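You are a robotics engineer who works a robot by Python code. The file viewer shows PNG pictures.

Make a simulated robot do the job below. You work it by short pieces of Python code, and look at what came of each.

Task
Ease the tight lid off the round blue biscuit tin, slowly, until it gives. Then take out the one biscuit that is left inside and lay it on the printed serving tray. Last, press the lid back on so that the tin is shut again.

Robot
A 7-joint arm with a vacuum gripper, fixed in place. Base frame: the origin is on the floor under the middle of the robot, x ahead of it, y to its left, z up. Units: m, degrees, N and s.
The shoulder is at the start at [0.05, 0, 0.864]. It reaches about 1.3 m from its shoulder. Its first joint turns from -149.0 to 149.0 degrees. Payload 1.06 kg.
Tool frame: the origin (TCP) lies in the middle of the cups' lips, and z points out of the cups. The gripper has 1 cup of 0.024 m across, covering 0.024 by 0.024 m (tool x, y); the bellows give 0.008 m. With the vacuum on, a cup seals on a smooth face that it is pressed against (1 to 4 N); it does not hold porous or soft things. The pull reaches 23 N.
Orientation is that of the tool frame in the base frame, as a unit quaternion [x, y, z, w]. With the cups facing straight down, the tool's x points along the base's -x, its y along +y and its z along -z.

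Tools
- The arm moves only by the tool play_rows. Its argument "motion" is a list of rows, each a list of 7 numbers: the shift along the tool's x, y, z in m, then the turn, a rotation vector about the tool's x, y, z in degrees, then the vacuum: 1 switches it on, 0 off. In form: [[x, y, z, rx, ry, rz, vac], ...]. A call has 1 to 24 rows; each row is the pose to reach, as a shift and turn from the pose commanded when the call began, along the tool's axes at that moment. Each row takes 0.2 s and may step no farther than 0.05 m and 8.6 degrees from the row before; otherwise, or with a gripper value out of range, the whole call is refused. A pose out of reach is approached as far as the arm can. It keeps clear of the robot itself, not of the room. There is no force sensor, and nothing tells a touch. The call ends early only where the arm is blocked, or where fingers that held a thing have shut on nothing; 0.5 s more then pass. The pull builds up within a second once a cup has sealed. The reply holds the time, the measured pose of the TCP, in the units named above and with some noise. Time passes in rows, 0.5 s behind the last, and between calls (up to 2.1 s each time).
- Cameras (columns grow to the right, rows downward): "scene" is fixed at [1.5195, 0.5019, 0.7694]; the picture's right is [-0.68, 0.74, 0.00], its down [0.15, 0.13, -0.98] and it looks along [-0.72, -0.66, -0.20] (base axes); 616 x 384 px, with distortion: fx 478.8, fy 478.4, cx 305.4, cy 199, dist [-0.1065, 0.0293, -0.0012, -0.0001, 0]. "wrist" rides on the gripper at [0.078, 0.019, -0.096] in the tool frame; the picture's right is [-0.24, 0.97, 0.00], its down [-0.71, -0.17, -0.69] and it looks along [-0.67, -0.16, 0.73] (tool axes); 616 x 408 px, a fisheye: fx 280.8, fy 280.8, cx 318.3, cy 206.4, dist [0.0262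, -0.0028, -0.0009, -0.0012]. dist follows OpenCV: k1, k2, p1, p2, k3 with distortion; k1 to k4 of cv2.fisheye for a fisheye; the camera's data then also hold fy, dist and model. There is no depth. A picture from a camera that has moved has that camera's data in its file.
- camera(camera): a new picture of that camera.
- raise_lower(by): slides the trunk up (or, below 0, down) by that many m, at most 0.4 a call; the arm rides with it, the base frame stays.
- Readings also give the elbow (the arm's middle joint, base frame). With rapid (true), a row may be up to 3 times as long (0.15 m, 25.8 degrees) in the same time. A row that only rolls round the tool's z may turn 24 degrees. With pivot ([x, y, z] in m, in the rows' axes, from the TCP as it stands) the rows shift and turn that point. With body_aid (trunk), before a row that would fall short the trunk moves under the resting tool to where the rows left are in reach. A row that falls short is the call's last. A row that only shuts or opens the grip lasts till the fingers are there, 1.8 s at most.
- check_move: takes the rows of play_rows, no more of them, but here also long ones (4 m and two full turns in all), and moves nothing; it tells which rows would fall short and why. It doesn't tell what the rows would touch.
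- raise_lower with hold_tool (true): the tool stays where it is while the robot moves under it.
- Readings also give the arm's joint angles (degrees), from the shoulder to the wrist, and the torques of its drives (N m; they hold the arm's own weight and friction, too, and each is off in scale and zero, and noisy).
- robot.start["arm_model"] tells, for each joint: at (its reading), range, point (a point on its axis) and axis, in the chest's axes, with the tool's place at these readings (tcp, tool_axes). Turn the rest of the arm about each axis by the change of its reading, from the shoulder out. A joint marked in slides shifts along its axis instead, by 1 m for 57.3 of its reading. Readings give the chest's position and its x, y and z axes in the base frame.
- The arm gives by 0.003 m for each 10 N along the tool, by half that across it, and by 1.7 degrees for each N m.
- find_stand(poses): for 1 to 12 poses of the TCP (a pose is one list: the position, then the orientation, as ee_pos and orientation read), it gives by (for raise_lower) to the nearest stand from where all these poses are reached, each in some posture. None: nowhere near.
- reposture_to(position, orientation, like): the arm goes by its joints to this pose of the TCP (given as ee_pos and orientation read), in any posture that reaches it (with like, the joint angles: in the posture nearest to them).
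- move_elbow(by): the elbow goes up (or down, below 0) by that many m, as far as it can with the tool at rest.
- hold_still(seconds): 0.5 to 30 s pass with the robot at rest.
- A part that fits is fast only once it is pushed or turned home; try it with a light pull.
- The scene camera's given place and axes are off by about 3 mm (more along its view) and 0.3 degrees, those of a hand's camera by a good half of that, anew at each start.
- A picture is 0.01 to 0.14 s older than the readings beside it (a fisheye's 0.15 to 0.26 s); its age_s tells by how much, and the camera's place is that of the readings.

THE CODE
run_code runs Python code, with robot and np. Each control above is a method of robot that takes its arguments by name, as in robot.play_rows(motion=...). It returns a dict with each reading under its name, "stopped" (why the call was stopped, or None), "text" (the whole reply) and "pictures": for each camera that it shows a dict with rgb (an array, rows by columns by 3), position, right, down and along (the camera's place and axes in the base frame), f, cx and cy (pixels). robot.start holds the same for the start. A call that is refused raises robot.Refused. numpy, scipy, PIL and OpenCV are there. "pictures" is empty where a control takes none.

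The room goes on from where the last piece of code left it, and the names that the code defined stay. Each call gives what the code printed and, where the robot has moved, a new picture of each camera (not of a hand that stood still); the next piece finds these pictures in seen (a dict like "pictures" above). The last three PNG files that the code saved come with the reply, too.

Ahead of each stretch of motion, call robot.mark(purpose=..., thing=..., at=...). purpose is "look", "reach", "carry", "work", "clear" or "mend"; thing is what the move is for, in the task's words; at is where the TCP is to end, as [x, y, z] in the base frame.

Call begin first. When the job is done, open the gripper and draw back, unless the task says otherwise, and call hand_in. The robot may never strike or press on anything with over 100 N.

Request:
begin()

```text
The code runs in /workdir/runs/start0.
time_s: 0.0
ee_pos: [0.6854, -0.0957, 0.6913]
orientation: [0.0, 1.0, 0.0, -0.001]
joint angles: [8.5, 91.9, 4.8, 4.5, 0.0, -91.9, -8.5]
joint torques: [-1.78, 17.71, 1.58, 2.29, -0.17, -0.24, 0.26]
elbow: [0.5865, -0.082, 0.8827]
trunk travel left (down, up): [-0.359, 0.351]
chest position: [0.0003, -0.0005, 0.8632]
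chest axes: [[1.0, -0.0002, 0.0], [0.0002, 1.0, 0.0], [0.0, 0.0, 1.0]]
at 0 s; pictures: scene, wrist
```

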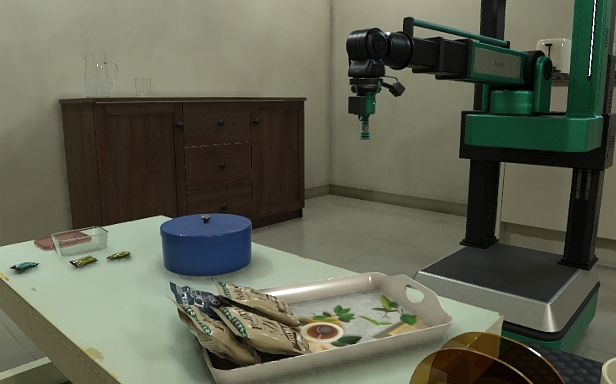

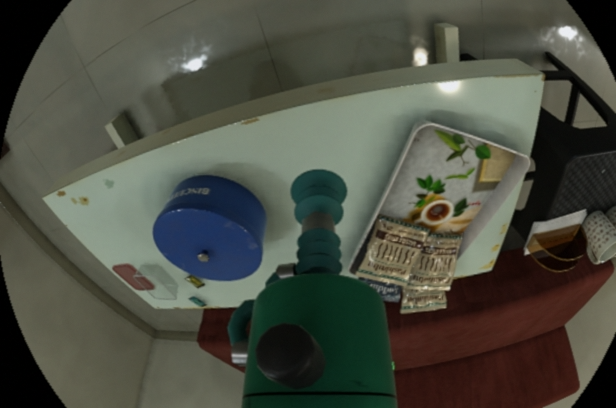

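```python
import numpy as np, cv2
from PIL import Image
s=robot.start
for k,v in s.items():
    if k!='pictures': print(k, v)
for c,p in s['pictures'].items():
    print(c,{k:(v if k!='rgb' else v.shape) for k,v in p.items()})
    Image.fromarray(p['rgb']).resize((p['rgb'].shape[1]*3,p['rgb'].shape[0]*3),Image.LANCZOS).save(f'{c}0.png')
```

```text
stopped None
text time_s: 0.0
ee_pos: [0.6854, -0.0957, 0.6913]
orientation: [0.0, 1.0, 0.0, -0.001]
joint angles: [8.5, 91.9, 4.8, 4.5, 0.0, -91.9, -8.5]
joint torques: [-1.78, 17.71, 1.58, 2.29, -0.17, -0.24, 0.26]
elbow: [0.5865, -0.082, 0.8827]
trunk travel left (down, up): [-0.359, 0.351]
chest position: [0.0003, -0.0005, 0.8632]
chest axes: [[1.0, -0.0002, 0.0], [0.0002, 1.0, 0.0], [0.0, 0.0, 1.0]]
time_s 0.0
ee_pos [0.6854, -0.0957, 0.6913]
orientation [0.0, 1.0, 0.0, -0.001]
joint angles [8.5, 91.9, 4.8, 4.5, 0.0, -91.9, -8.5]
joint torques [-1.78, 17.71, 1.58, 2.29, -0.17, -0.24, 0.26]
elbow [0.5865, -0.082, 0.8827]
trunk travel left (down, up) [-0.359, 0.351]
chest position [0.0003, -0.0005, 0.8632]
chest axes [[1.0, -0.0002, 0.0], [0.0002, 1.0, 0.0], [0.0, 0.0, 1.0]]
arm_model {'at': [8.47, 91.87, 4.82, 4.46, 0.0, -91.86, -8.46], 'range': [[-147.0, 147.0], [38.0, 138.0], [0.0, 18.0], [0.0, 18.0], [-164.0, 164.0], [-115.0, 115.0], [-172.0, 172.0]], 'point': [[0.05, 0.0, -0.1299], [0.05, 0.0, 0.0001], [0.4891, -0.0654, 0.0145], [0.5858, -0.0799, 0.0177], [0.5858, -0.0799, 0.0177], [0.6847, -0.0946, 0.021], [0.6847, -0.0946, -0.044]], 'axis': [[0.0, 0.0, -1.0], [-0.1474, -0.9891, 0.0], [0.9886, -0.1473, 0.0325], [0.9886, -0.1473, 0.0325], [0.9886, -0.1473, 0.0325], [-0.1474, -0.9891, 0.0], [0.0, 0.0, -1.0]], 'slides': [False, False, True, True, False, False, False], 'tcp': [0.6847, -0.0946, -0.172], 'tool_axes': [[-1.0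, 0.0002, 0.0], [0.0002, 1.0, 0.0], [0.0, 0.0, -1.0]]}
scene {'position': array([1.5195, 0.5019, 0.7694]), 'right': array([-0.6778,  0.7352,  0.    ]), 'down': array([ 0.1458,  0.1344, -0.9801]), 'along': array([-0.7206, -0.6644, -0.1983]), 'f': 478.8, 'cx': 305.4, 'cy': 199.0, 'fy': 478.4, 'dist': array([-1.065e-01,  2.930e-02, -1.200e-03, -1.000e-04,  0.000e+00]), 'model': 'radial', 'age_s': 0.023, 'rgb': (384, 616, 3)}
wrist {'position': array([ 0.6059, -0.0769,  0.7874]), 'right': array([2.360e-01, 9.718e-01, 4.000e-04]), 'down': array([ 0.707 , -0.172 ,  0.6859]), 'along': array([ 0.6666, -0.1616, -0.7276]), 'f': 280.8, 'cx': 318.3, 'cy': 206.4, 'fy': 280.8, 'dist': array([ 0.0262, -0.0028, -0.0009, -0.0012]), 'model': 'fisheye', 'age_s': 0.191, 'rgb': (408, 616, 3)}
at 0 s; pictures: scene0.png, wrist0.png
```

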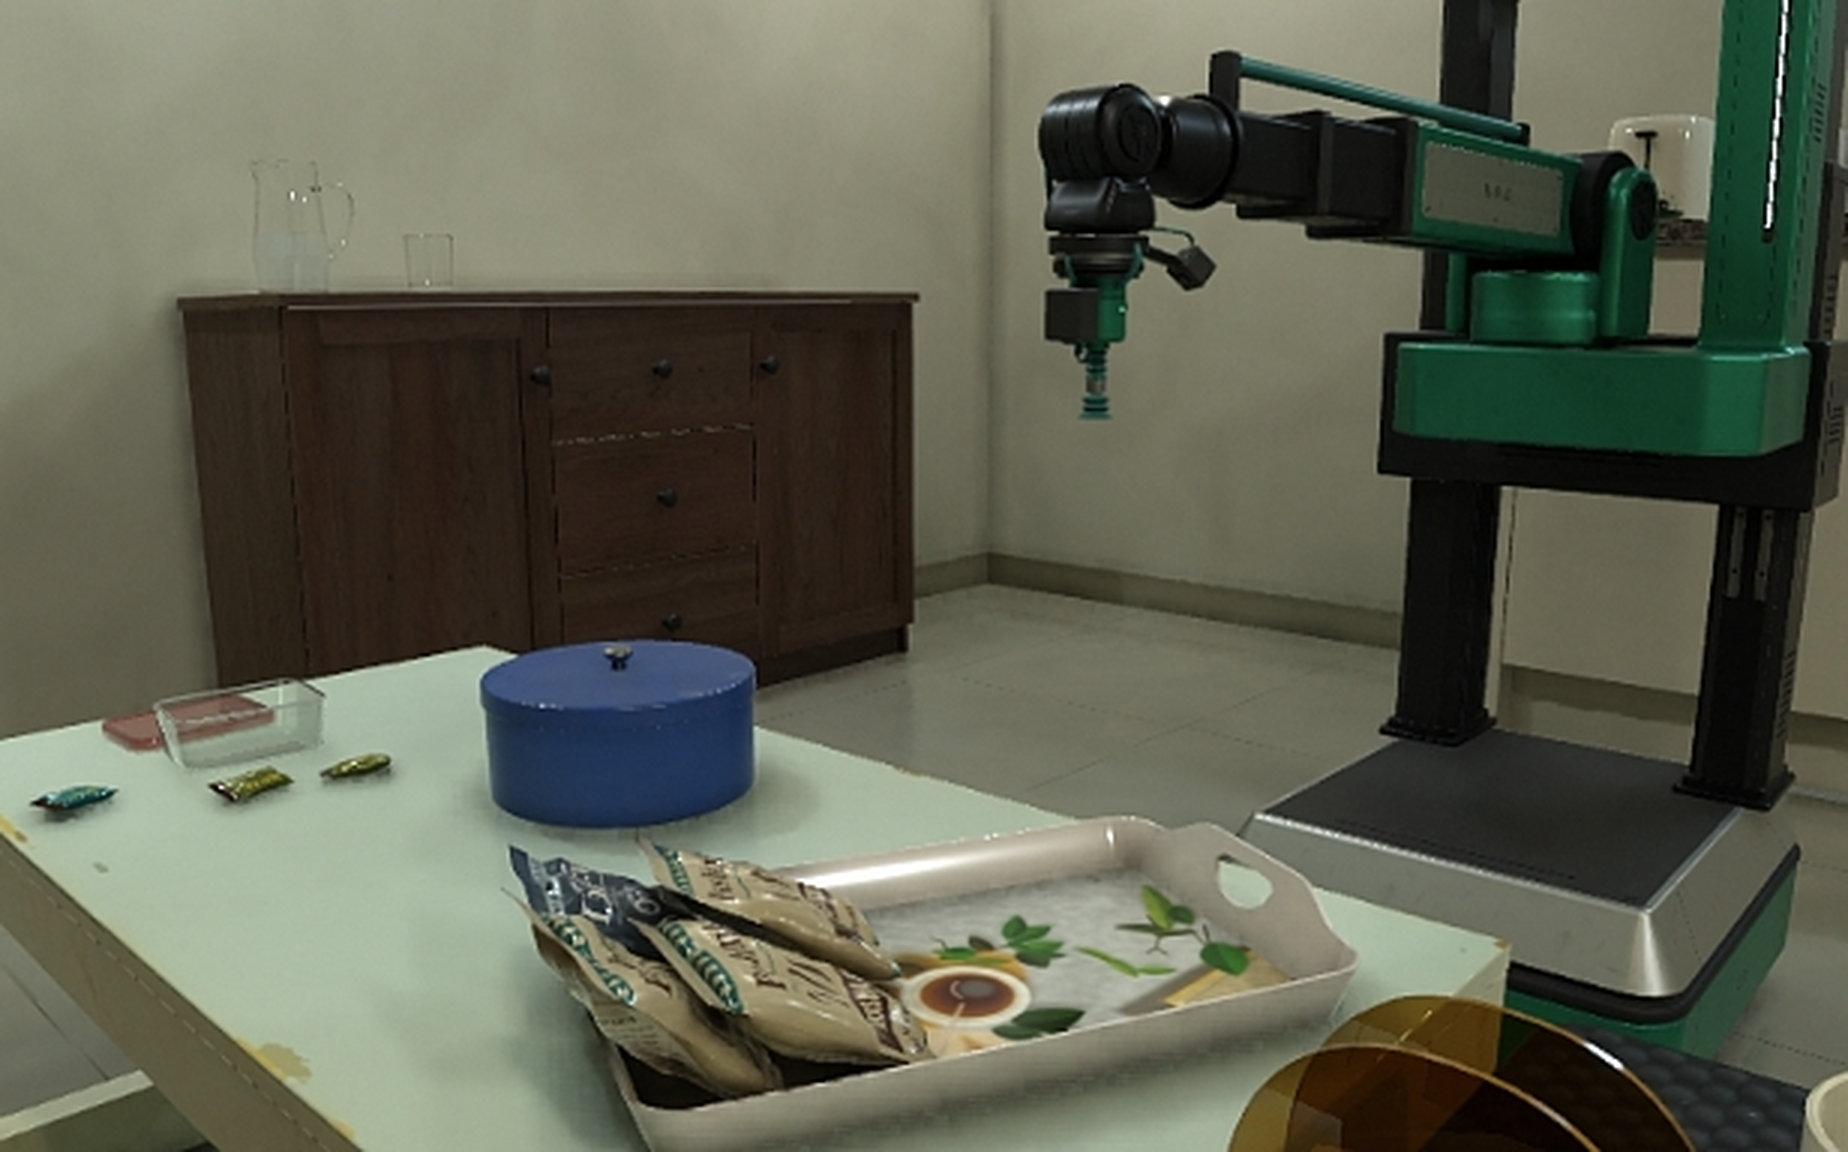

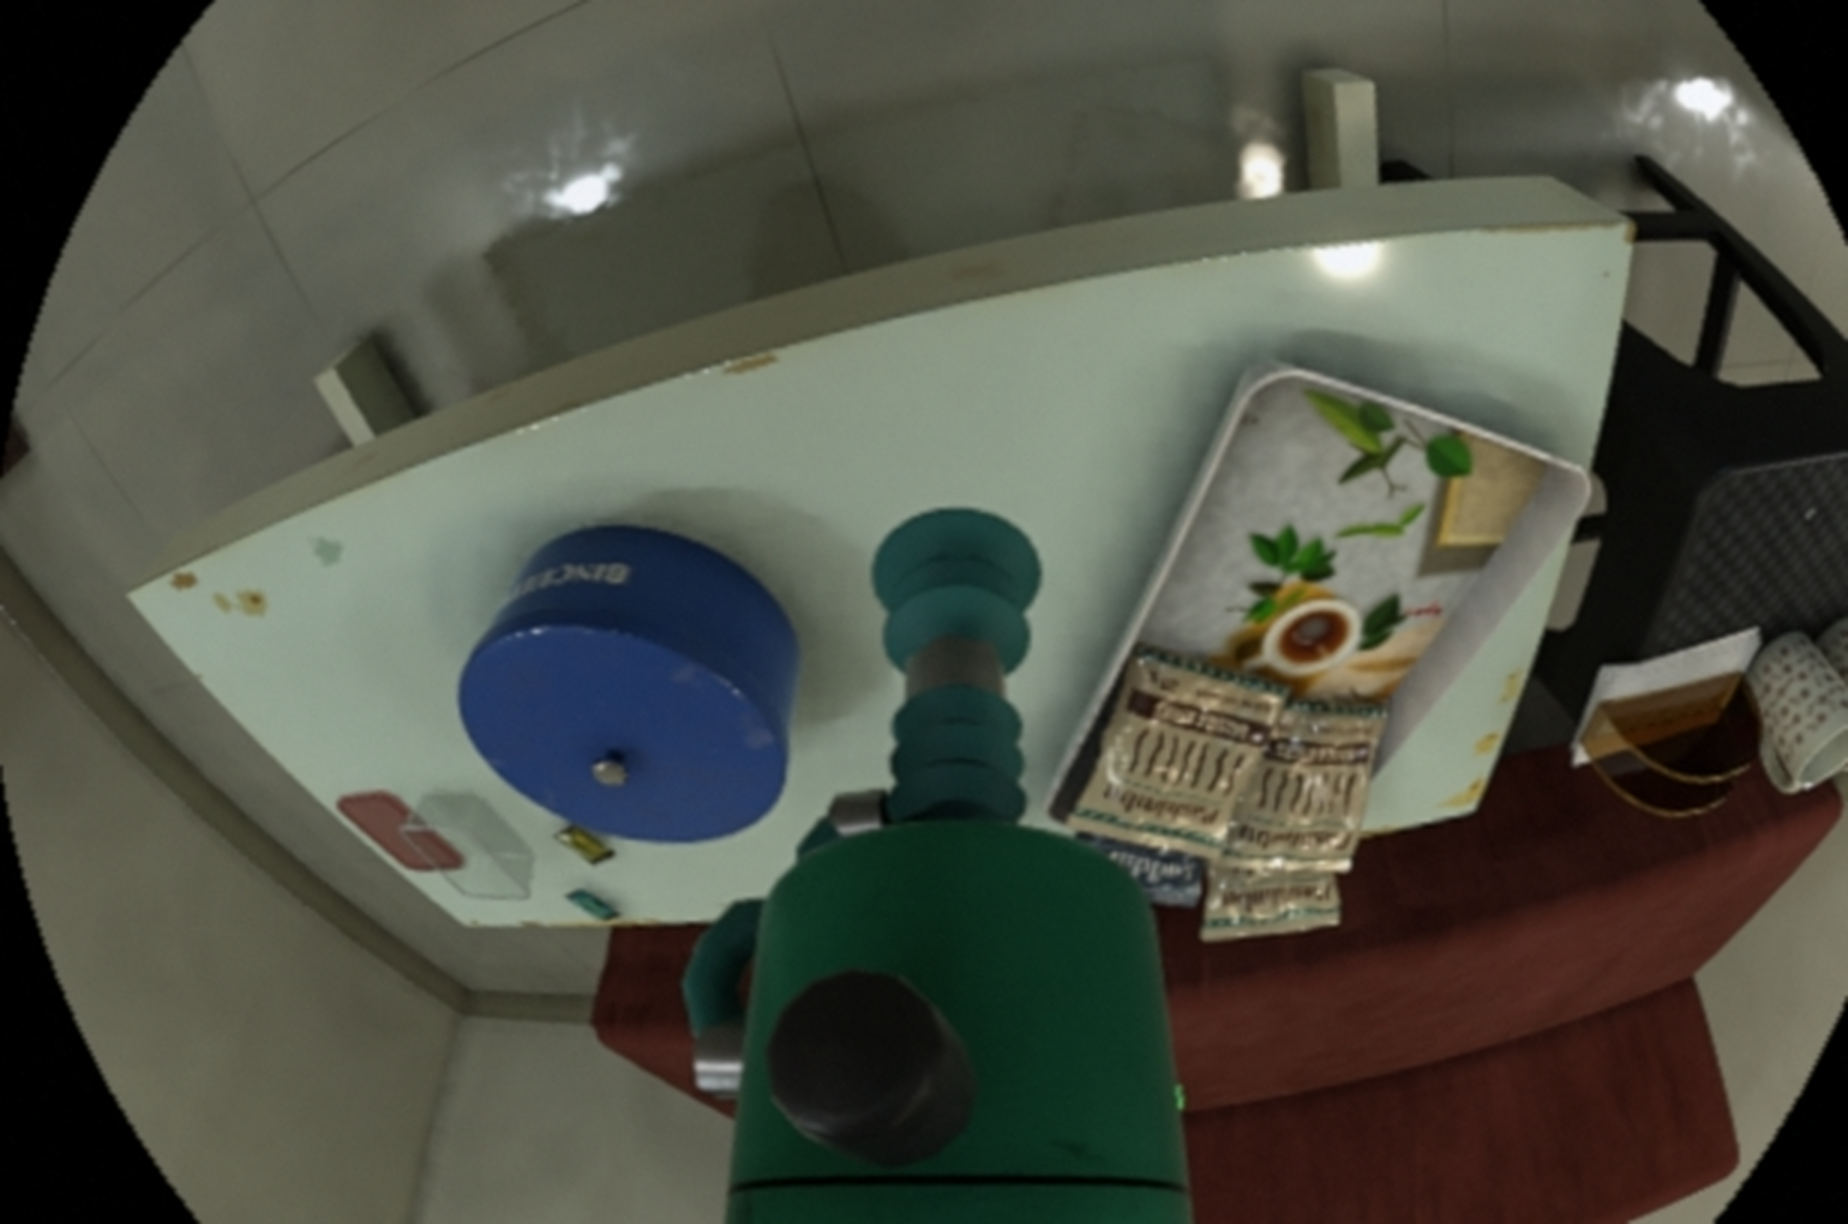

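```python
from scipy.spatial.transform import Rotation as Rot
from scipy.optimize import least_squares
def KD(p): return np.array([[p['f'],0,p['cx']],[0,p['fy'],p['cy']],[0,0,1.]]), np.array(p['dist'],float)
def RC(p): return np.array([p['right'],p['down'],p['along']],float)
def ray(p,uv):
    K,D=KD(p); a=np.array(uv,float).reshape(-1,1,2)
    n=(cv2.fisheye.undistortPoints(a,K,D) if p['model']=='fisheye' else cv2.undistortPoints(a,K,D)).reshape(-1,2)
    d=np.c_[n,np.ones(len(n))]@RC(p); d/=np.linalg.norm(d,axis=1)[:,None]
    return d if len(d)>1 else d[0]
def proj(p,P):
    K,D=KD(p); c=(np.array(P,float).reshape(-1,3)-p['position'])@RC(p).T
    if p['model']=='fisheye':
        r=np.hypot(c[:,0],c[:,1]); th=np.arctan2(r,c[:,2]); td=th*(1+D[0]*th**2+D[1]*th**4+D[2]*th**6+D[3]*th**8)
        return np.c_[K[0,0]*td*c[:,0]/r+K[0,2],K[1,1]*td*c[:,1]/r+K[1,2]]
    return cv2.projectPoints(c.reshape(-1,1,3),np.zeros(3),np.zeros(3),K,D)[0].reshape(-1,2)
def tri(obs):
    A=np.zeros((3,3));b=np.zeros(3)
    for p,uv in obs:
        d=ray(p,uv);M=np.eye(3)-np.outer(d,d);A+=M;b+=M@p['position']
    X=np.linalg.solve(A,b)
    return X,[np.round(proj(p,X)[0]-uv,2) for p,uv in obs]
def onz(p,uv,z):
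    d=ray(p,uv);return p['position']+d*(z-p['position'][2])/d[2]
def avg(cam,n=6):
    ps=[robot.camera(camera=cam)['pictures'][cam] for i in range(n)]
    p=dict(ps[-1]);p['rgb']=np.mean([q['rgb'].astype(float) for q in ps],0)
    for k in('position','right','down','along'): p[k]=np.mean([q[k] for q in ps],0)
    return p
def crop(p,box,sc,name,gam=1.0,pts=None,grid=True):
    x0,y0,x1,y1=box
    im=np.clip(p['rgb'],0,255)[y0:y1,x0:x1].astype(np.float32)
    im=255*(im/255)**gam
    im=cv2.resize(im,None,fx=sc,fy=sc,interpolation=cv2.INTER_CUBIC).clip(0,255).astype(np.uint8).copy()
    if grid:
        for x in range((x0//10+1)*10,x1,10):
            X=int((x-x0+.5)*sc);cv2.line(im,(X,0),(X,8),(255,255,0),1);cv2.putText(im,str(x),(X-12,20),0,.38,(255,255,0),1)
        for y in range((y0//10+1)*10,y1,10):
            Y=int((y-y0+.5)*sc);cv2.line(im,(0,Y),(8,Y),(255,255,0),1);cv2.putText(im,str(y),(10,Y+4),0,.38,(255,255,0),1)
    if pts is not None:
        for u,v in pts:
            cv2.circle(im,(int(round((u-x0+.5)*sc)),int(round((v-y0+.5)*sc))),1,(255,40,40),-1)
    Image.fromarray(im).save(name)
S0=avg('scene');W0=avg('wrist')
f=lambda u,v:((u+.5)/3-.5,(v+.5)/3-.5)
print('knob',tri([(S0,f(618,652)),(W0,f(610,772))]))
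print('corner -y',tri([(S0,f(486,646)),(W0,f(130,596))]))
print('corner +y',tri([(S0,f(1508,944)),(W0,f(1634,226))]))
crop(S0,(150,200,265,290),12,'a.png',.7)
crop(W0,(140,160,280,295),10,'b.png',.7)
```

```text
knob (array([ 0.917021  , -0.35291422,  0.52206307]), [array([-0.04, -0.05]), array([ 0.01, -0.06])])
corner -y (array([ 0.7510855 , -0.82720181,  0.4204335 ]), [array([0.05, 0.1 ]), array([-0.1 ,  0.14])])
corner +y (array([0.75267331, 0.24792358, 0.42091415]), [array([-0.14,  0.03]), array([ 0.14, -0.03])])
at 0 s; pictures: a.png, b.png
```

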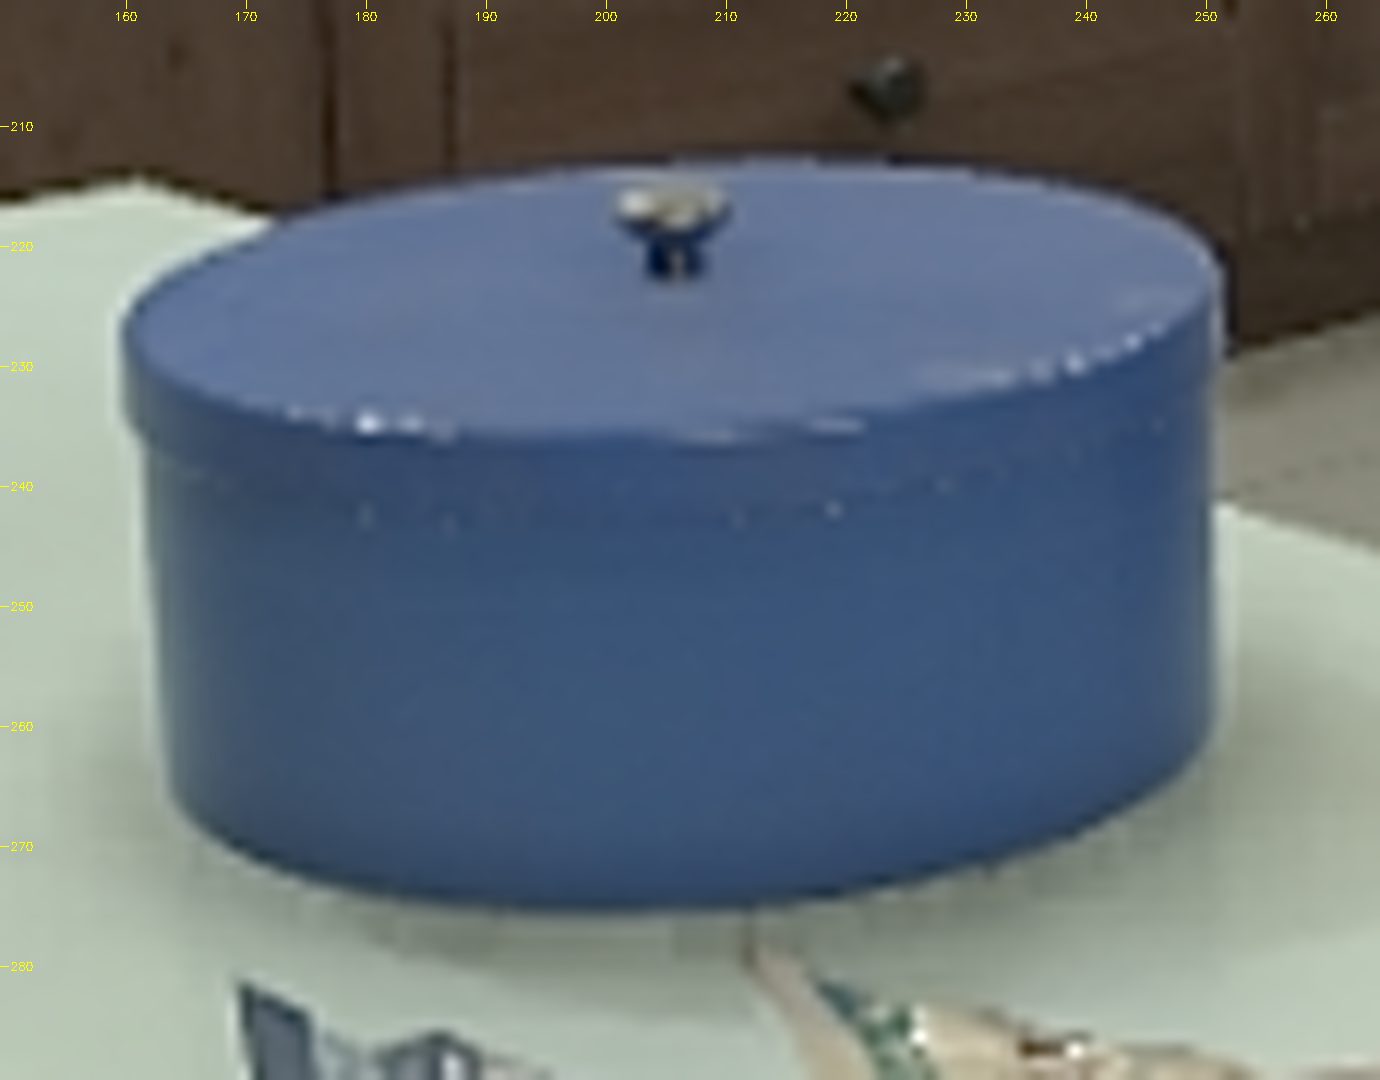

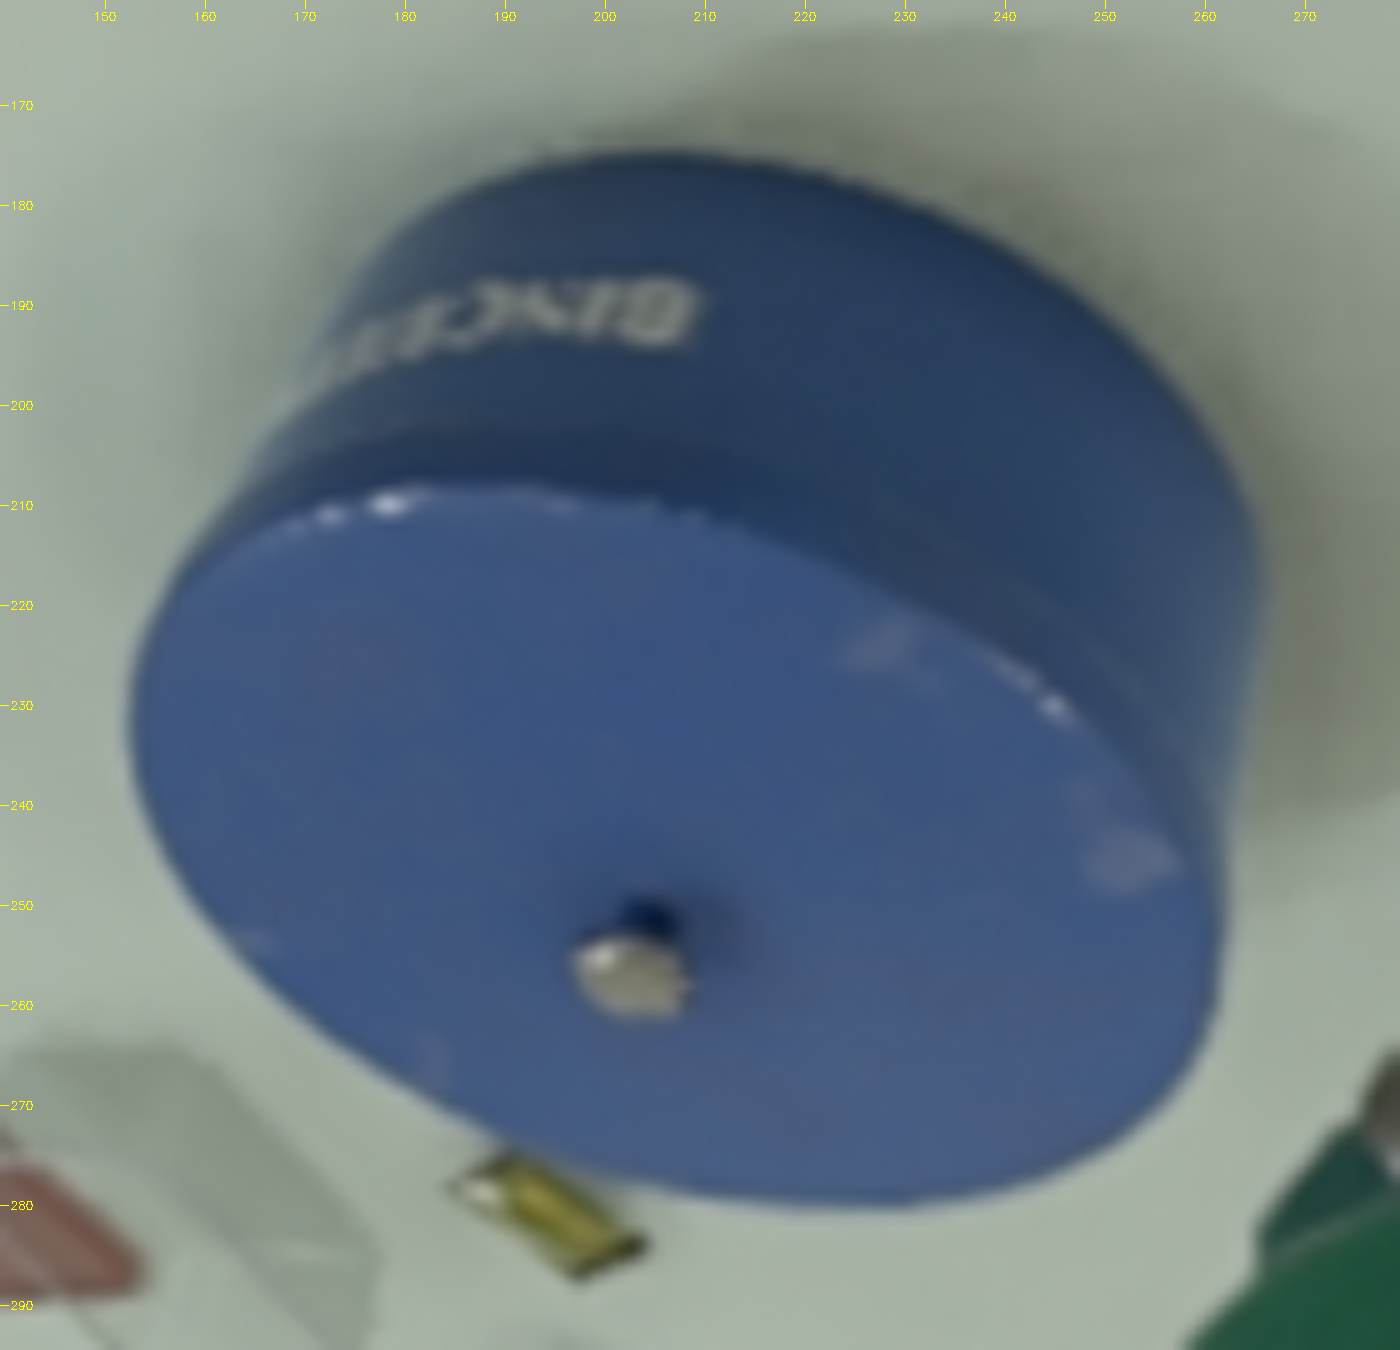

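```python
def uncrop(pts,box,sc): return np.array([[ (x+.5)/sc-.5+box[0], (y+.5)/sc-.5+box[1]] for x,y in pts])
sb=(150,200,265,290); wb=(140,160,280,295)
s_top=uncrop([(124,325),(160,275),(230,235),(400,190),(550,168),(760,156),(950,165),(1100,192),(1190,230),(1221,275),(1135,345),(1040,375),(830,425),(700,436),(550,438),(370,424),(200,385)],sb,12)
s_bot=uncrop([(175,800),(250,862),(400,900),(600,912),(800,904),(1000,862),(1130,810),(1200,760)],sb,12)
w_top=uncrop([(128,720),(150,835),(220,945),(350,1062),(480,1140),(700,1198),(850,1210),(1000,1195),(1130,1135),(1205,1035),(1222,940),(1055,705),(900,603),(700,517),(500,485),(330,514),(200,575)],wb,10)
w_bot=uncrop([(420,215),(520,170),(660,150),(800,167),(950,220),(1080,298),(1190,402),(1250,505)],wb,10)
def circ(c,r,z,n=720):
    t=np.linspace(0,2*np.pi,n,endpoint=False);return np.c_[c[0]+r*np.cos(t),c[1]+r*np.sin(t),np.full(n,z)]
def dcurve(p,P,pts):
    q=proj(p,P); out=[]
    for u in pts:
        i=np.argmin(((q-u)**2).sum(1)); t=q[(i+1)%len(q)]-q[i-1]; t/=np.linalg.norm(t); e=u-q[i]; out.append(t[0]*e[1]-t[1]*e[0])
    return np.array(out)
def res(x):
    T=circ(x[:2],x[2],x[3]);B=circ(x[:2],x[4],x[5])
    return np.r_[dcurve(S0,T,s_top),dcurve(W0,T,w_top),dcurve(S0,B,s_bot),dcurve(W0,B,w_bot)]
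r=least_squares(res,[.917,-.353,.1,.51,.098,.42],x_scale=.001,diff_step=1e-4);print(r.x,np.round(r.fun,1))
def top(p,z,name,xr=(.7,1.35),yr=(-.9,.35),res_=.001):
    xs=np.arange(xr[1],xr[0],-res_);ys=np.arange(yr[1],yr[0],-res_)
    X,Y=np.meshgrid(xs,ys,indexing='ij');uv=proj(p,np.c_[X.ravel(),Y.ravel(),np.full(X.size,z)]).astype(np.float32)
    im=cv2.remap(np.clip(p['rgb'],0,255).astype(np.uint8),uv[:,0].reshape(X.shape),uv[:,1].reshape(X.shape),cv2.INTER_CUBIC)
    st=.05 if res_>=.0005 else .02
    for x in np.arange(np.ceil(xr[0]/st)*st,xr[1],st):
        i=int(round((xr[1]-x)/res_));cv2.putText(im,f'{x:.2f}',(2,i+4),0,.4,(255,255,0),1)
        for y in np.arange(np.ceil(yr[0]/st)*st,yr[1],st):
            j=int(round((yr[1]-y)/res_));cv2.circle(im,(j,i),1,(255,0,0),-1)
    for y in np.arange(np.ceil(yr[0]/st)*st,yr[1],st):
        cv2.putText(im,f'{y:.2f}',(int((yr[1]-y)/res_)-18,12),0,.4,(255,255,0),1)
    Image.fromarray(im).save(name)
top(W0,.421,'a.png');top(S0,.421,'b.png')
```

```text
[ 0.91702932 -0.35271093  0.09937635  0.50757617  0.09661004  0.42104491] [-0.1 -0.1  0.3  0.4  0.5  0.6  0.5  0.3  0.1  0.3 -0.  -0.2  0.7  0.7
  0.5  0.2 -0.1 -0.3 -0.   0.1  0.3  0.8 -0.2 -0.5 -0.3 -0.5 -0.5  0.6
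 -0.2 -0.2  0.5  0.5 -0.7 -0.5  0.1  0.2  0.1 -0.1  0.2  0.1 -0.   0.3
  0.2  0.   0.1 -0.1 -0.4 -0.4 -0.1  0.2]
at 0 s; pictures: a.png, b.png
```

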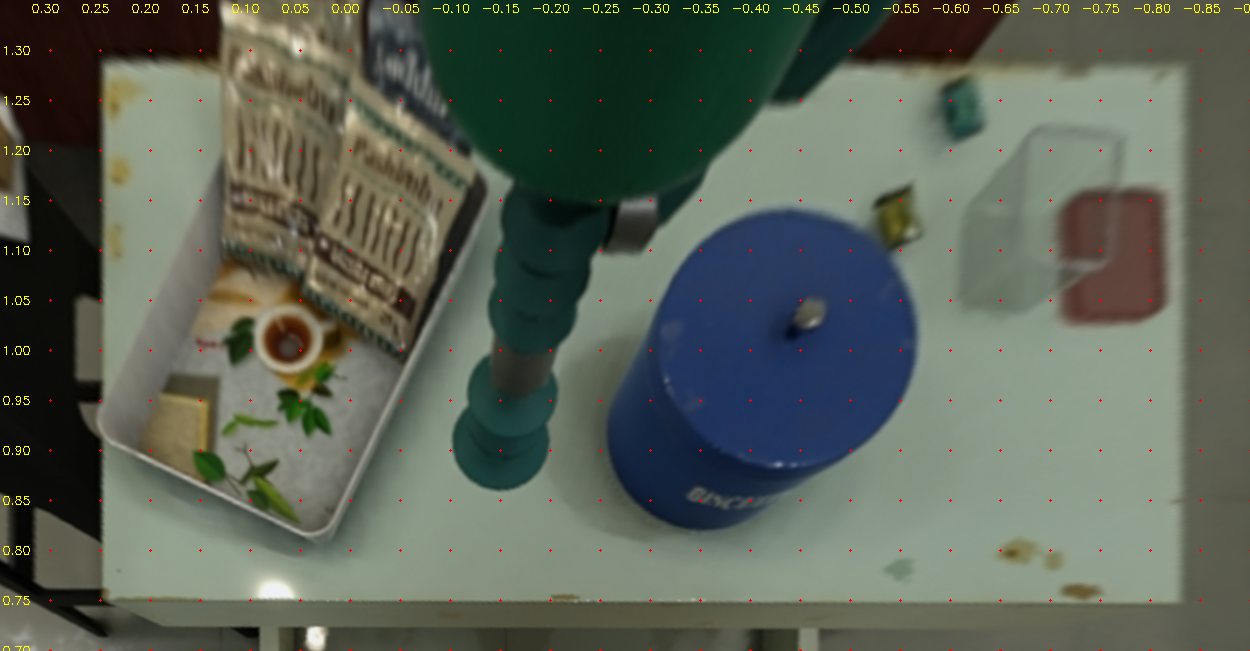

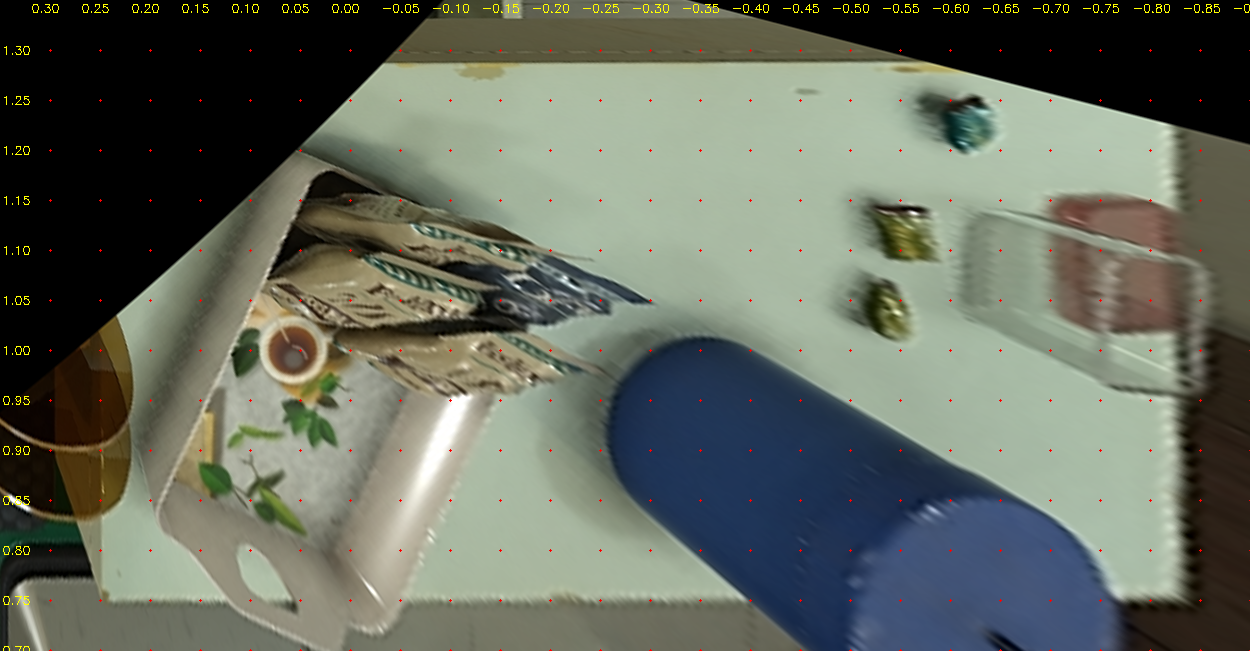

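```python
C=np.array([.9170,-.3527]);ZL=.5076;RL=.0994;RB=.0966;ZT=.421
pts=np.r_[circ(C,RL,ZL,90),circ(C,RL,ZL-.016,90),circ(C,RB,ZT,90),circ(C,.005,ZL,12),circ(C,.01,.522,16)]
crop(S0,sb,12,'a.png',.7,proj(S0,pts))
def read(n=8):
    rs=[robot.camera(camera='scene') for i in range(n)]
    return rs
rs=read(2);print(rs[0]['text']);print(rs[0].keys())
tcp=np.array([.685,-.095,.6915])
pts=[tcp+[0,0,h] for h in np.arange(0,.2,.01)]+[W0['position']]
crop(S0,(335,20,420,150),9,'b.png',.6,proj(S0,pts))
print(W0['position'],RC(W0))
print('tray cup',tri([(S0,f(968,996)),(W0,f(1312,636))]))
print('leaf',tri([(S0,f(1224,958)),(W0,f(1449,455))]))
print('leaf2',tri([(S0,f(1181,915)),(W0,f(1376,416))]))
```

```text
taken
dict_keys(['stopped', 'text', 'taken', 'pictures'])
[ 0.6059 -0.0769  0.7874] [[ 2.360e-01  9.718e-01  4.000e-04]
 [ 7.070e-01 -1.720e-01  6.859e-01]
 [ 6.666e-01 -1.616e-01 -7.276e-01]]
tray cup (array([1.00516838, 0.06149068, 0.42396763]), [array([-0.84, -0.28]), array([ 0.51, -0.47])])
leaf (array([0.88017455, 0.13870875, 0.42483128]), [array([-0.15, -0.01]), array([ 0.13, -0.06])])
leaf2 (array([0.84733916, 0.09041895, 0.42501284]), [array([-0.04, -0.01]), array([ 0.04, -0.01])])
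at 0 s; pictures: a.png, b.png
```

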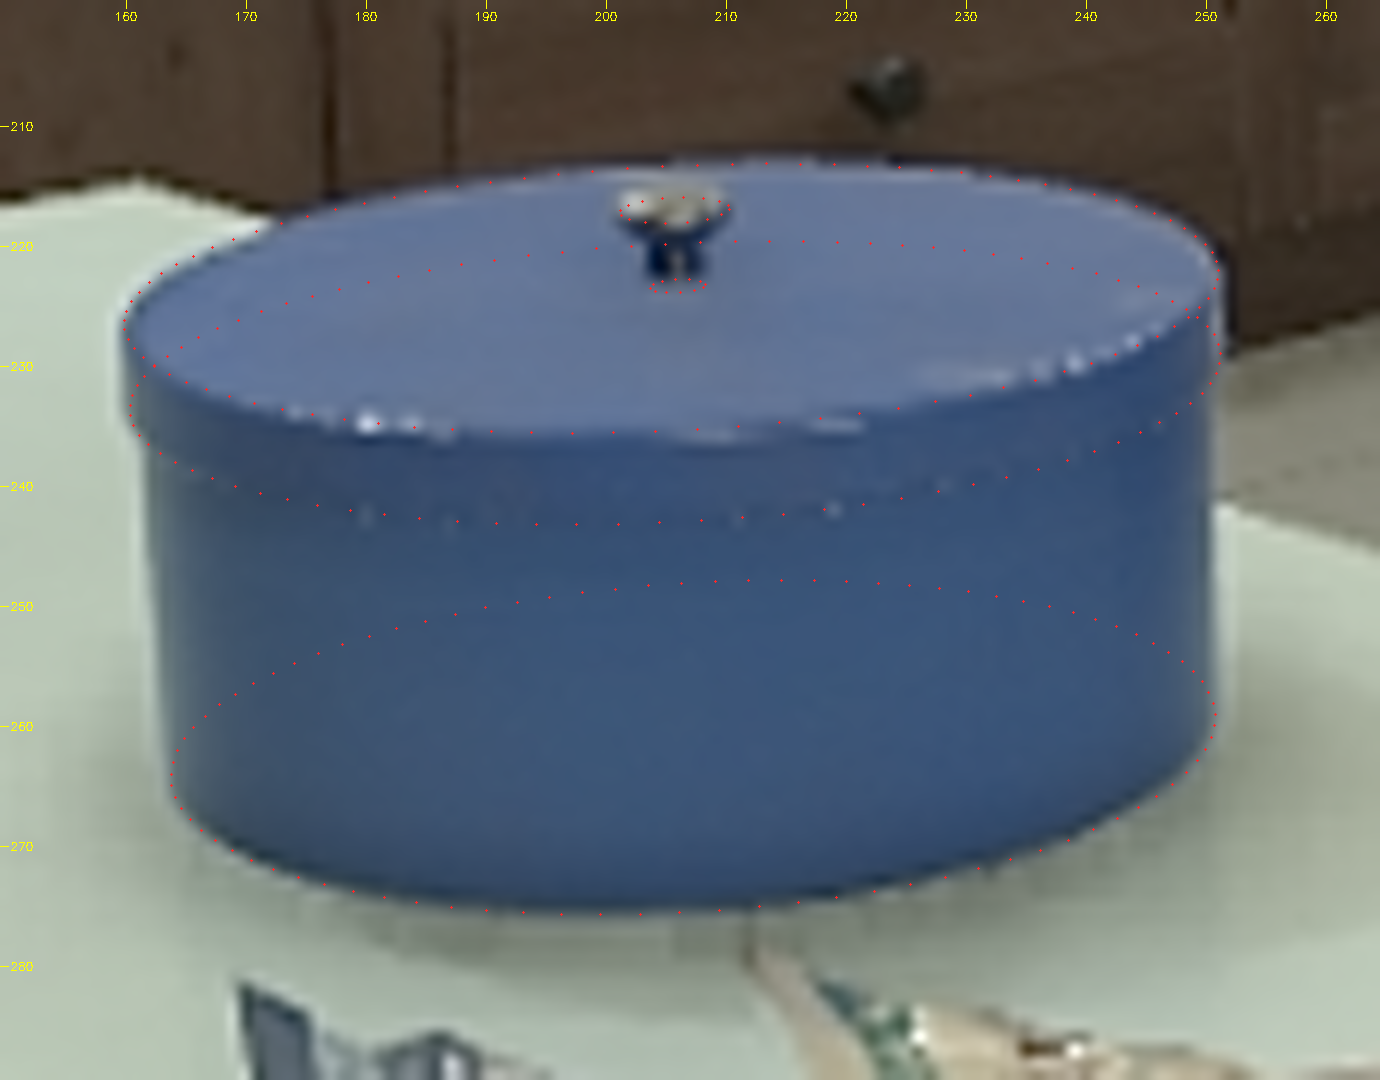

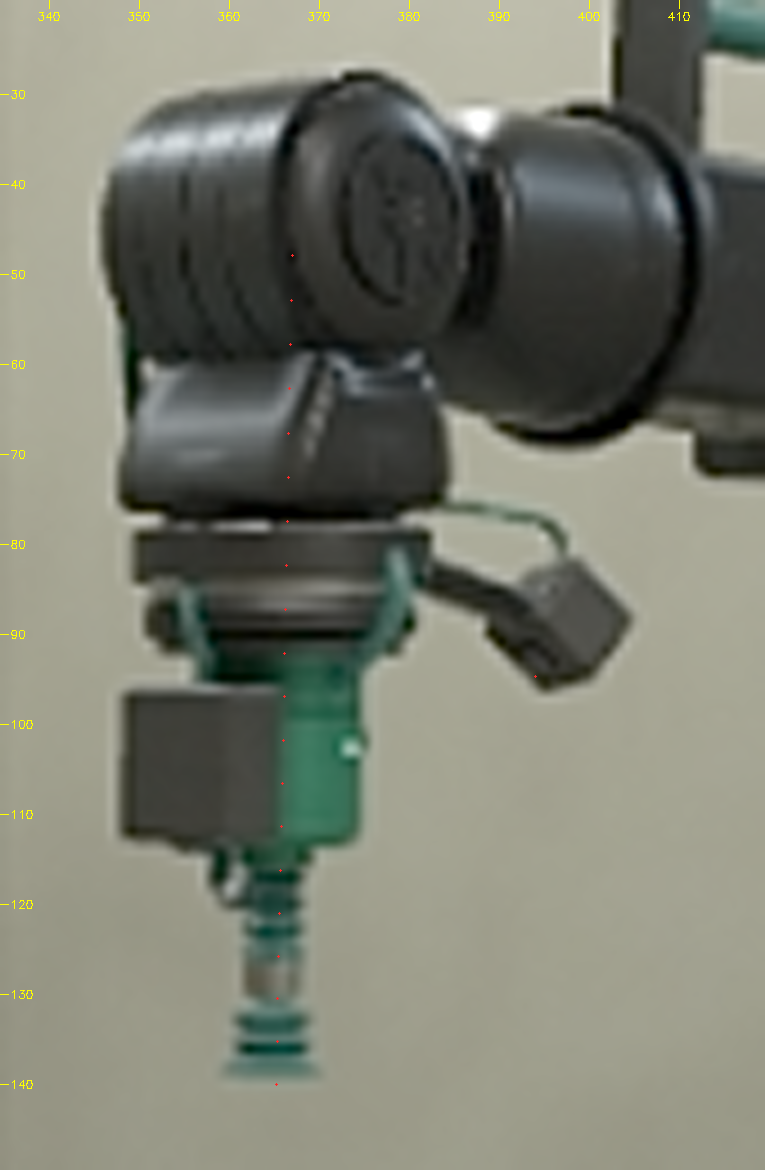

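```python
from scipy.interpolate import BSpline
R0=np.diag([-1.,1,-1])
def Ry(yaw): return Rot.from_euler('z',yaw,degrees=True).as_matrix()@R0
cmd={'p':np.array([.6851,-.0954,.6914]),'R':R0.copy()}
LOG=[]
def mkrows(Ps,Rs,vac):
    vs=vac if hasattr(vac,'__len__') else [vac]*len(Ps)
    return [[*map(float,cmd['R'].T@(np.array(P)-cmd['p'])),*map(float,Rot.from_matrix(cmd['R'].T@R).as_rotvec(degrees=True)),int(v)] for P,R,v in zip(Ps,Rs,vs)]
def show(r):
    print('t',r['time_s'],'stop',r['stopped'],'ee',r['ee_pos'],'cmd',np.round(cmd['p'],4),'d_mm',np.round(1000*(np.array(r['ee_pos'])-cmd['p']),1),
      'rot',np.round((Rot.from_quat(r['orientation'])*Rot.from_matrix(cmd['R']).inv()).as_rotvec(degrees=True),2),'\n   tq',r['joint torques'])
def play(Ps,vac,Rs=None):
    if Rs is None: Rs=[cmd['R']]*len(Ps)
    r=robot.play_rows(motion=mkrows(Ps,Rs,vac))
    cmd['p']=np.array(Ps[-1],float);cmd['R']=Rs[-1];LOG.append((dict(cmd),r));show(r)
    if r['stopped']: print(r['text'])
    return r
def path(ctrl,n,R1=None,rs=(0,1)):
    c=np.array([cmd['p']]+[list(x) for x in ctrl],float);k=min(2,len(c)-1)
    kn=np.r_[[0]*k,np.linspace(0,1,len(c)-k+1),[1]*k]
    D=BSpline(kn,c,k)(np.linspace(0,1,600));s=np.r_[0,np.cumsum(np.linalg.norm(np.diff(D,axis=0),axis=1))]
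    t=np.linspace(0,1,401);v=np.minimum(1,np.minimum(t,1-t)/.3);v=np.sin(v*np.pi/2)**1.3;u=np.cumsum(v);u/=u[-1]
    uu=np.interp(np.arange(1,n+1)/n,t,u)
    P=np.c_[tuple(np.interp(uu*s[-1],s,D[:,i]) for i in range(3))]
    if R1 is None: Rs=[cmd['R']]*n
    else:
        rv=Rot.from_matrix(R1@cmd['R'].T).as_rotvec();Rs=[Rot.from_rotvec(rv*np.clip((a-rs[0])/(rs[1]-rs[0]),0,1)).as_matrix()@cmd['R'] for a in uu]
    print('len',round(s[-1],3),'max step',np.linalg.norm(np.diff(np.r_[[cmd['p']],P],axis=0),axis=1).max().round(4))
    return P,Rs
OFF=.026*np.array([-.972,.236]);G=C+OFF;print(G)
P,Rs=path([[G[0]-.02,G[1]+.025,.64],[*G,.545]],13)
print(robot.check_move(motion=mkrows(P,Rs,0))['text'])
print(robot.check_move(motion=mkrows([[*G,.5],[.85,-.585,.43],[.917,-.353,.425],[.93,.08,.43]],[R0]*4,0))['text'])
robot.mark(purpose='reach',thing='lid of the blue biscuit tin',at=[float(G[0]),float(G[1]),.505])
r=play(P,0,Rs);print(r['text'])
```

```text
[ 0.891728 -0.346564]
len 0.369 max step 0.0378
every row is in reach
every row is in reach
t 3.1 stop None ee [0.8918, -0.3452, 0.5462] cmd [ 0.8917 -0.3466  0.545 ] d_mm [0.1 1.4 1.2] rot [0.   0.11 0.  ] 
   tq [-1.66, 25.6, -4.06, -1.38, -0.19, -0.23, 0.33]
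time_s: 3.1
ee_pos: [0.8918, -0.3452, 0.5462]
orientation: [0.0, 1.0, 0.0, -0.001]
joint angles: [22.3, 82.2, 12.7, 12.4, 0.0, -82.2, -22.3]
joint torques: [-1.66, 25.6, -4.06, -1.38, -0.19, -0.23, 0.33]
elbow: [0.7985, -0.3075, 0.7529]
joints allow a turn about the tool's z of: [190.0, -150.0]
trunk travel left (down, up): [-0.359, 0.351]
chest position: [0.0003, -0.0005, 0.8632]
chest axes: [[1.0, 0.0, 0.0], [0.0, 1.0, 0.0], [0.0, 0.0, 1.0]]
at 3 s; pictures: scene, wrist
```

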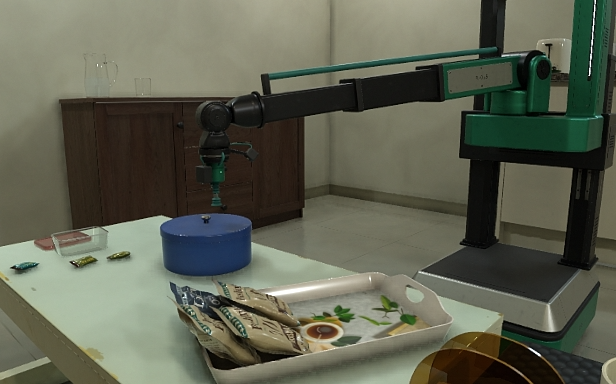

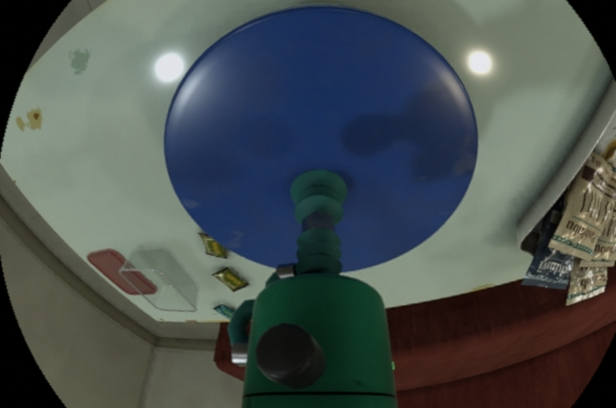

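```python
from scipy.ndimage import map_coordinates, gaussian_filter1d
S1=avg('scene',4);W1=avg('wrist',4)
print(W1['position'],RC(W1))
def edges(p,P,w=6,chan=None,thr=6,mask=None,sign=1):
    """subpixel edge points along the outward normals of the projected curve (dark inside -> bright outside for sign=1)"""
    im=p['rgb'].astype(float);g=im[...,1] if chan is None else chan(im)
    q=proj(p,P);cen=q.mean(0);out=[];idx=[]
    for i in range(len(q)):
        t=q[(i+1)%len(q)]-q[i-1];n=np.array([t[1],-t[0]]);n/=np.linalg.norm(n)
        if n@(q[i]-cen)<0:n=-n
        s=np.arange(-w,w+.01,.1);L=q[i]+s[:,None]*n
        if L[:,0].min()<1 or L[:,1].min()<1 or L[:,0].max()>g.shape[1]-2 or L[:,1].max()>g.shape[0]-2: continue
        if mask is not None and not mask(q[i]): continue
        v=map_coordinates(g,[L[:,1],L[:,0]],order=1);d=sign*gaussian_filter1d(v,7,order=1)*10
        k=np.argmax(d)
        if d[k]>thr and 3<k<len(s)-4: out.append(L[k]);idx.append(i)
    return np.array(out)
def wmask(q): return not((283<q[0]<355 and q[1]>162) or (222<q[0]<400 and q[1]>256))
def fitc(xy):
    r=least_squares(lambda x:np.hypot(*(xy-x[:2]).T)-x[2],[*xy.mean(0),.1],loss='soft_l1',f_scale=.0003);return r.x,np.median(np.abs(r.fun))
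def plane(p,e,z): 
    d=ray(p,e);return (p['position']+d*((z-p['position'][2])/d[:,2])[:,None])[:,:2]
e1=edges(W1,circ(C,RL,ZL,180),mask=wmask)
for z in(.505,.5076,.509):print(z,fitc(plane(W1,e1,z)))
crop(W1,(150,0,490,290),4,'a.png',.8,np.r_[e1])
crop(S1,(150,170,265,290),10,'b.png',.6,proj(S1,np.r_[circ(r['ee_pos'][:2],.012,r['ee_pos'][2],24)]))
```

```text
[ 0.812  -0.3279  0.6425] [[ 2.366e-01  9.716e-01 -6.000e-04]
 [ 7.078e-01 -1.719e-01  6.852e-01]
 [ 6.656e-01 -1.625e-01 -7.284e-01]]
0.505 (array([ 0.91788919, -0.3521973 ,  0.10175612]), np.float64(0.00014571012882287626))
0.5076 (array([ 0.9158875 , -0.35173844,  0.09983252]), np.float64(0.00014327999144028714))
0.509 (array([ 0.91480967, -0.35149136,  0.09879674]), np.float64(0.00014197011268909931))
at 3 s; pictures: a.png, b.png
```

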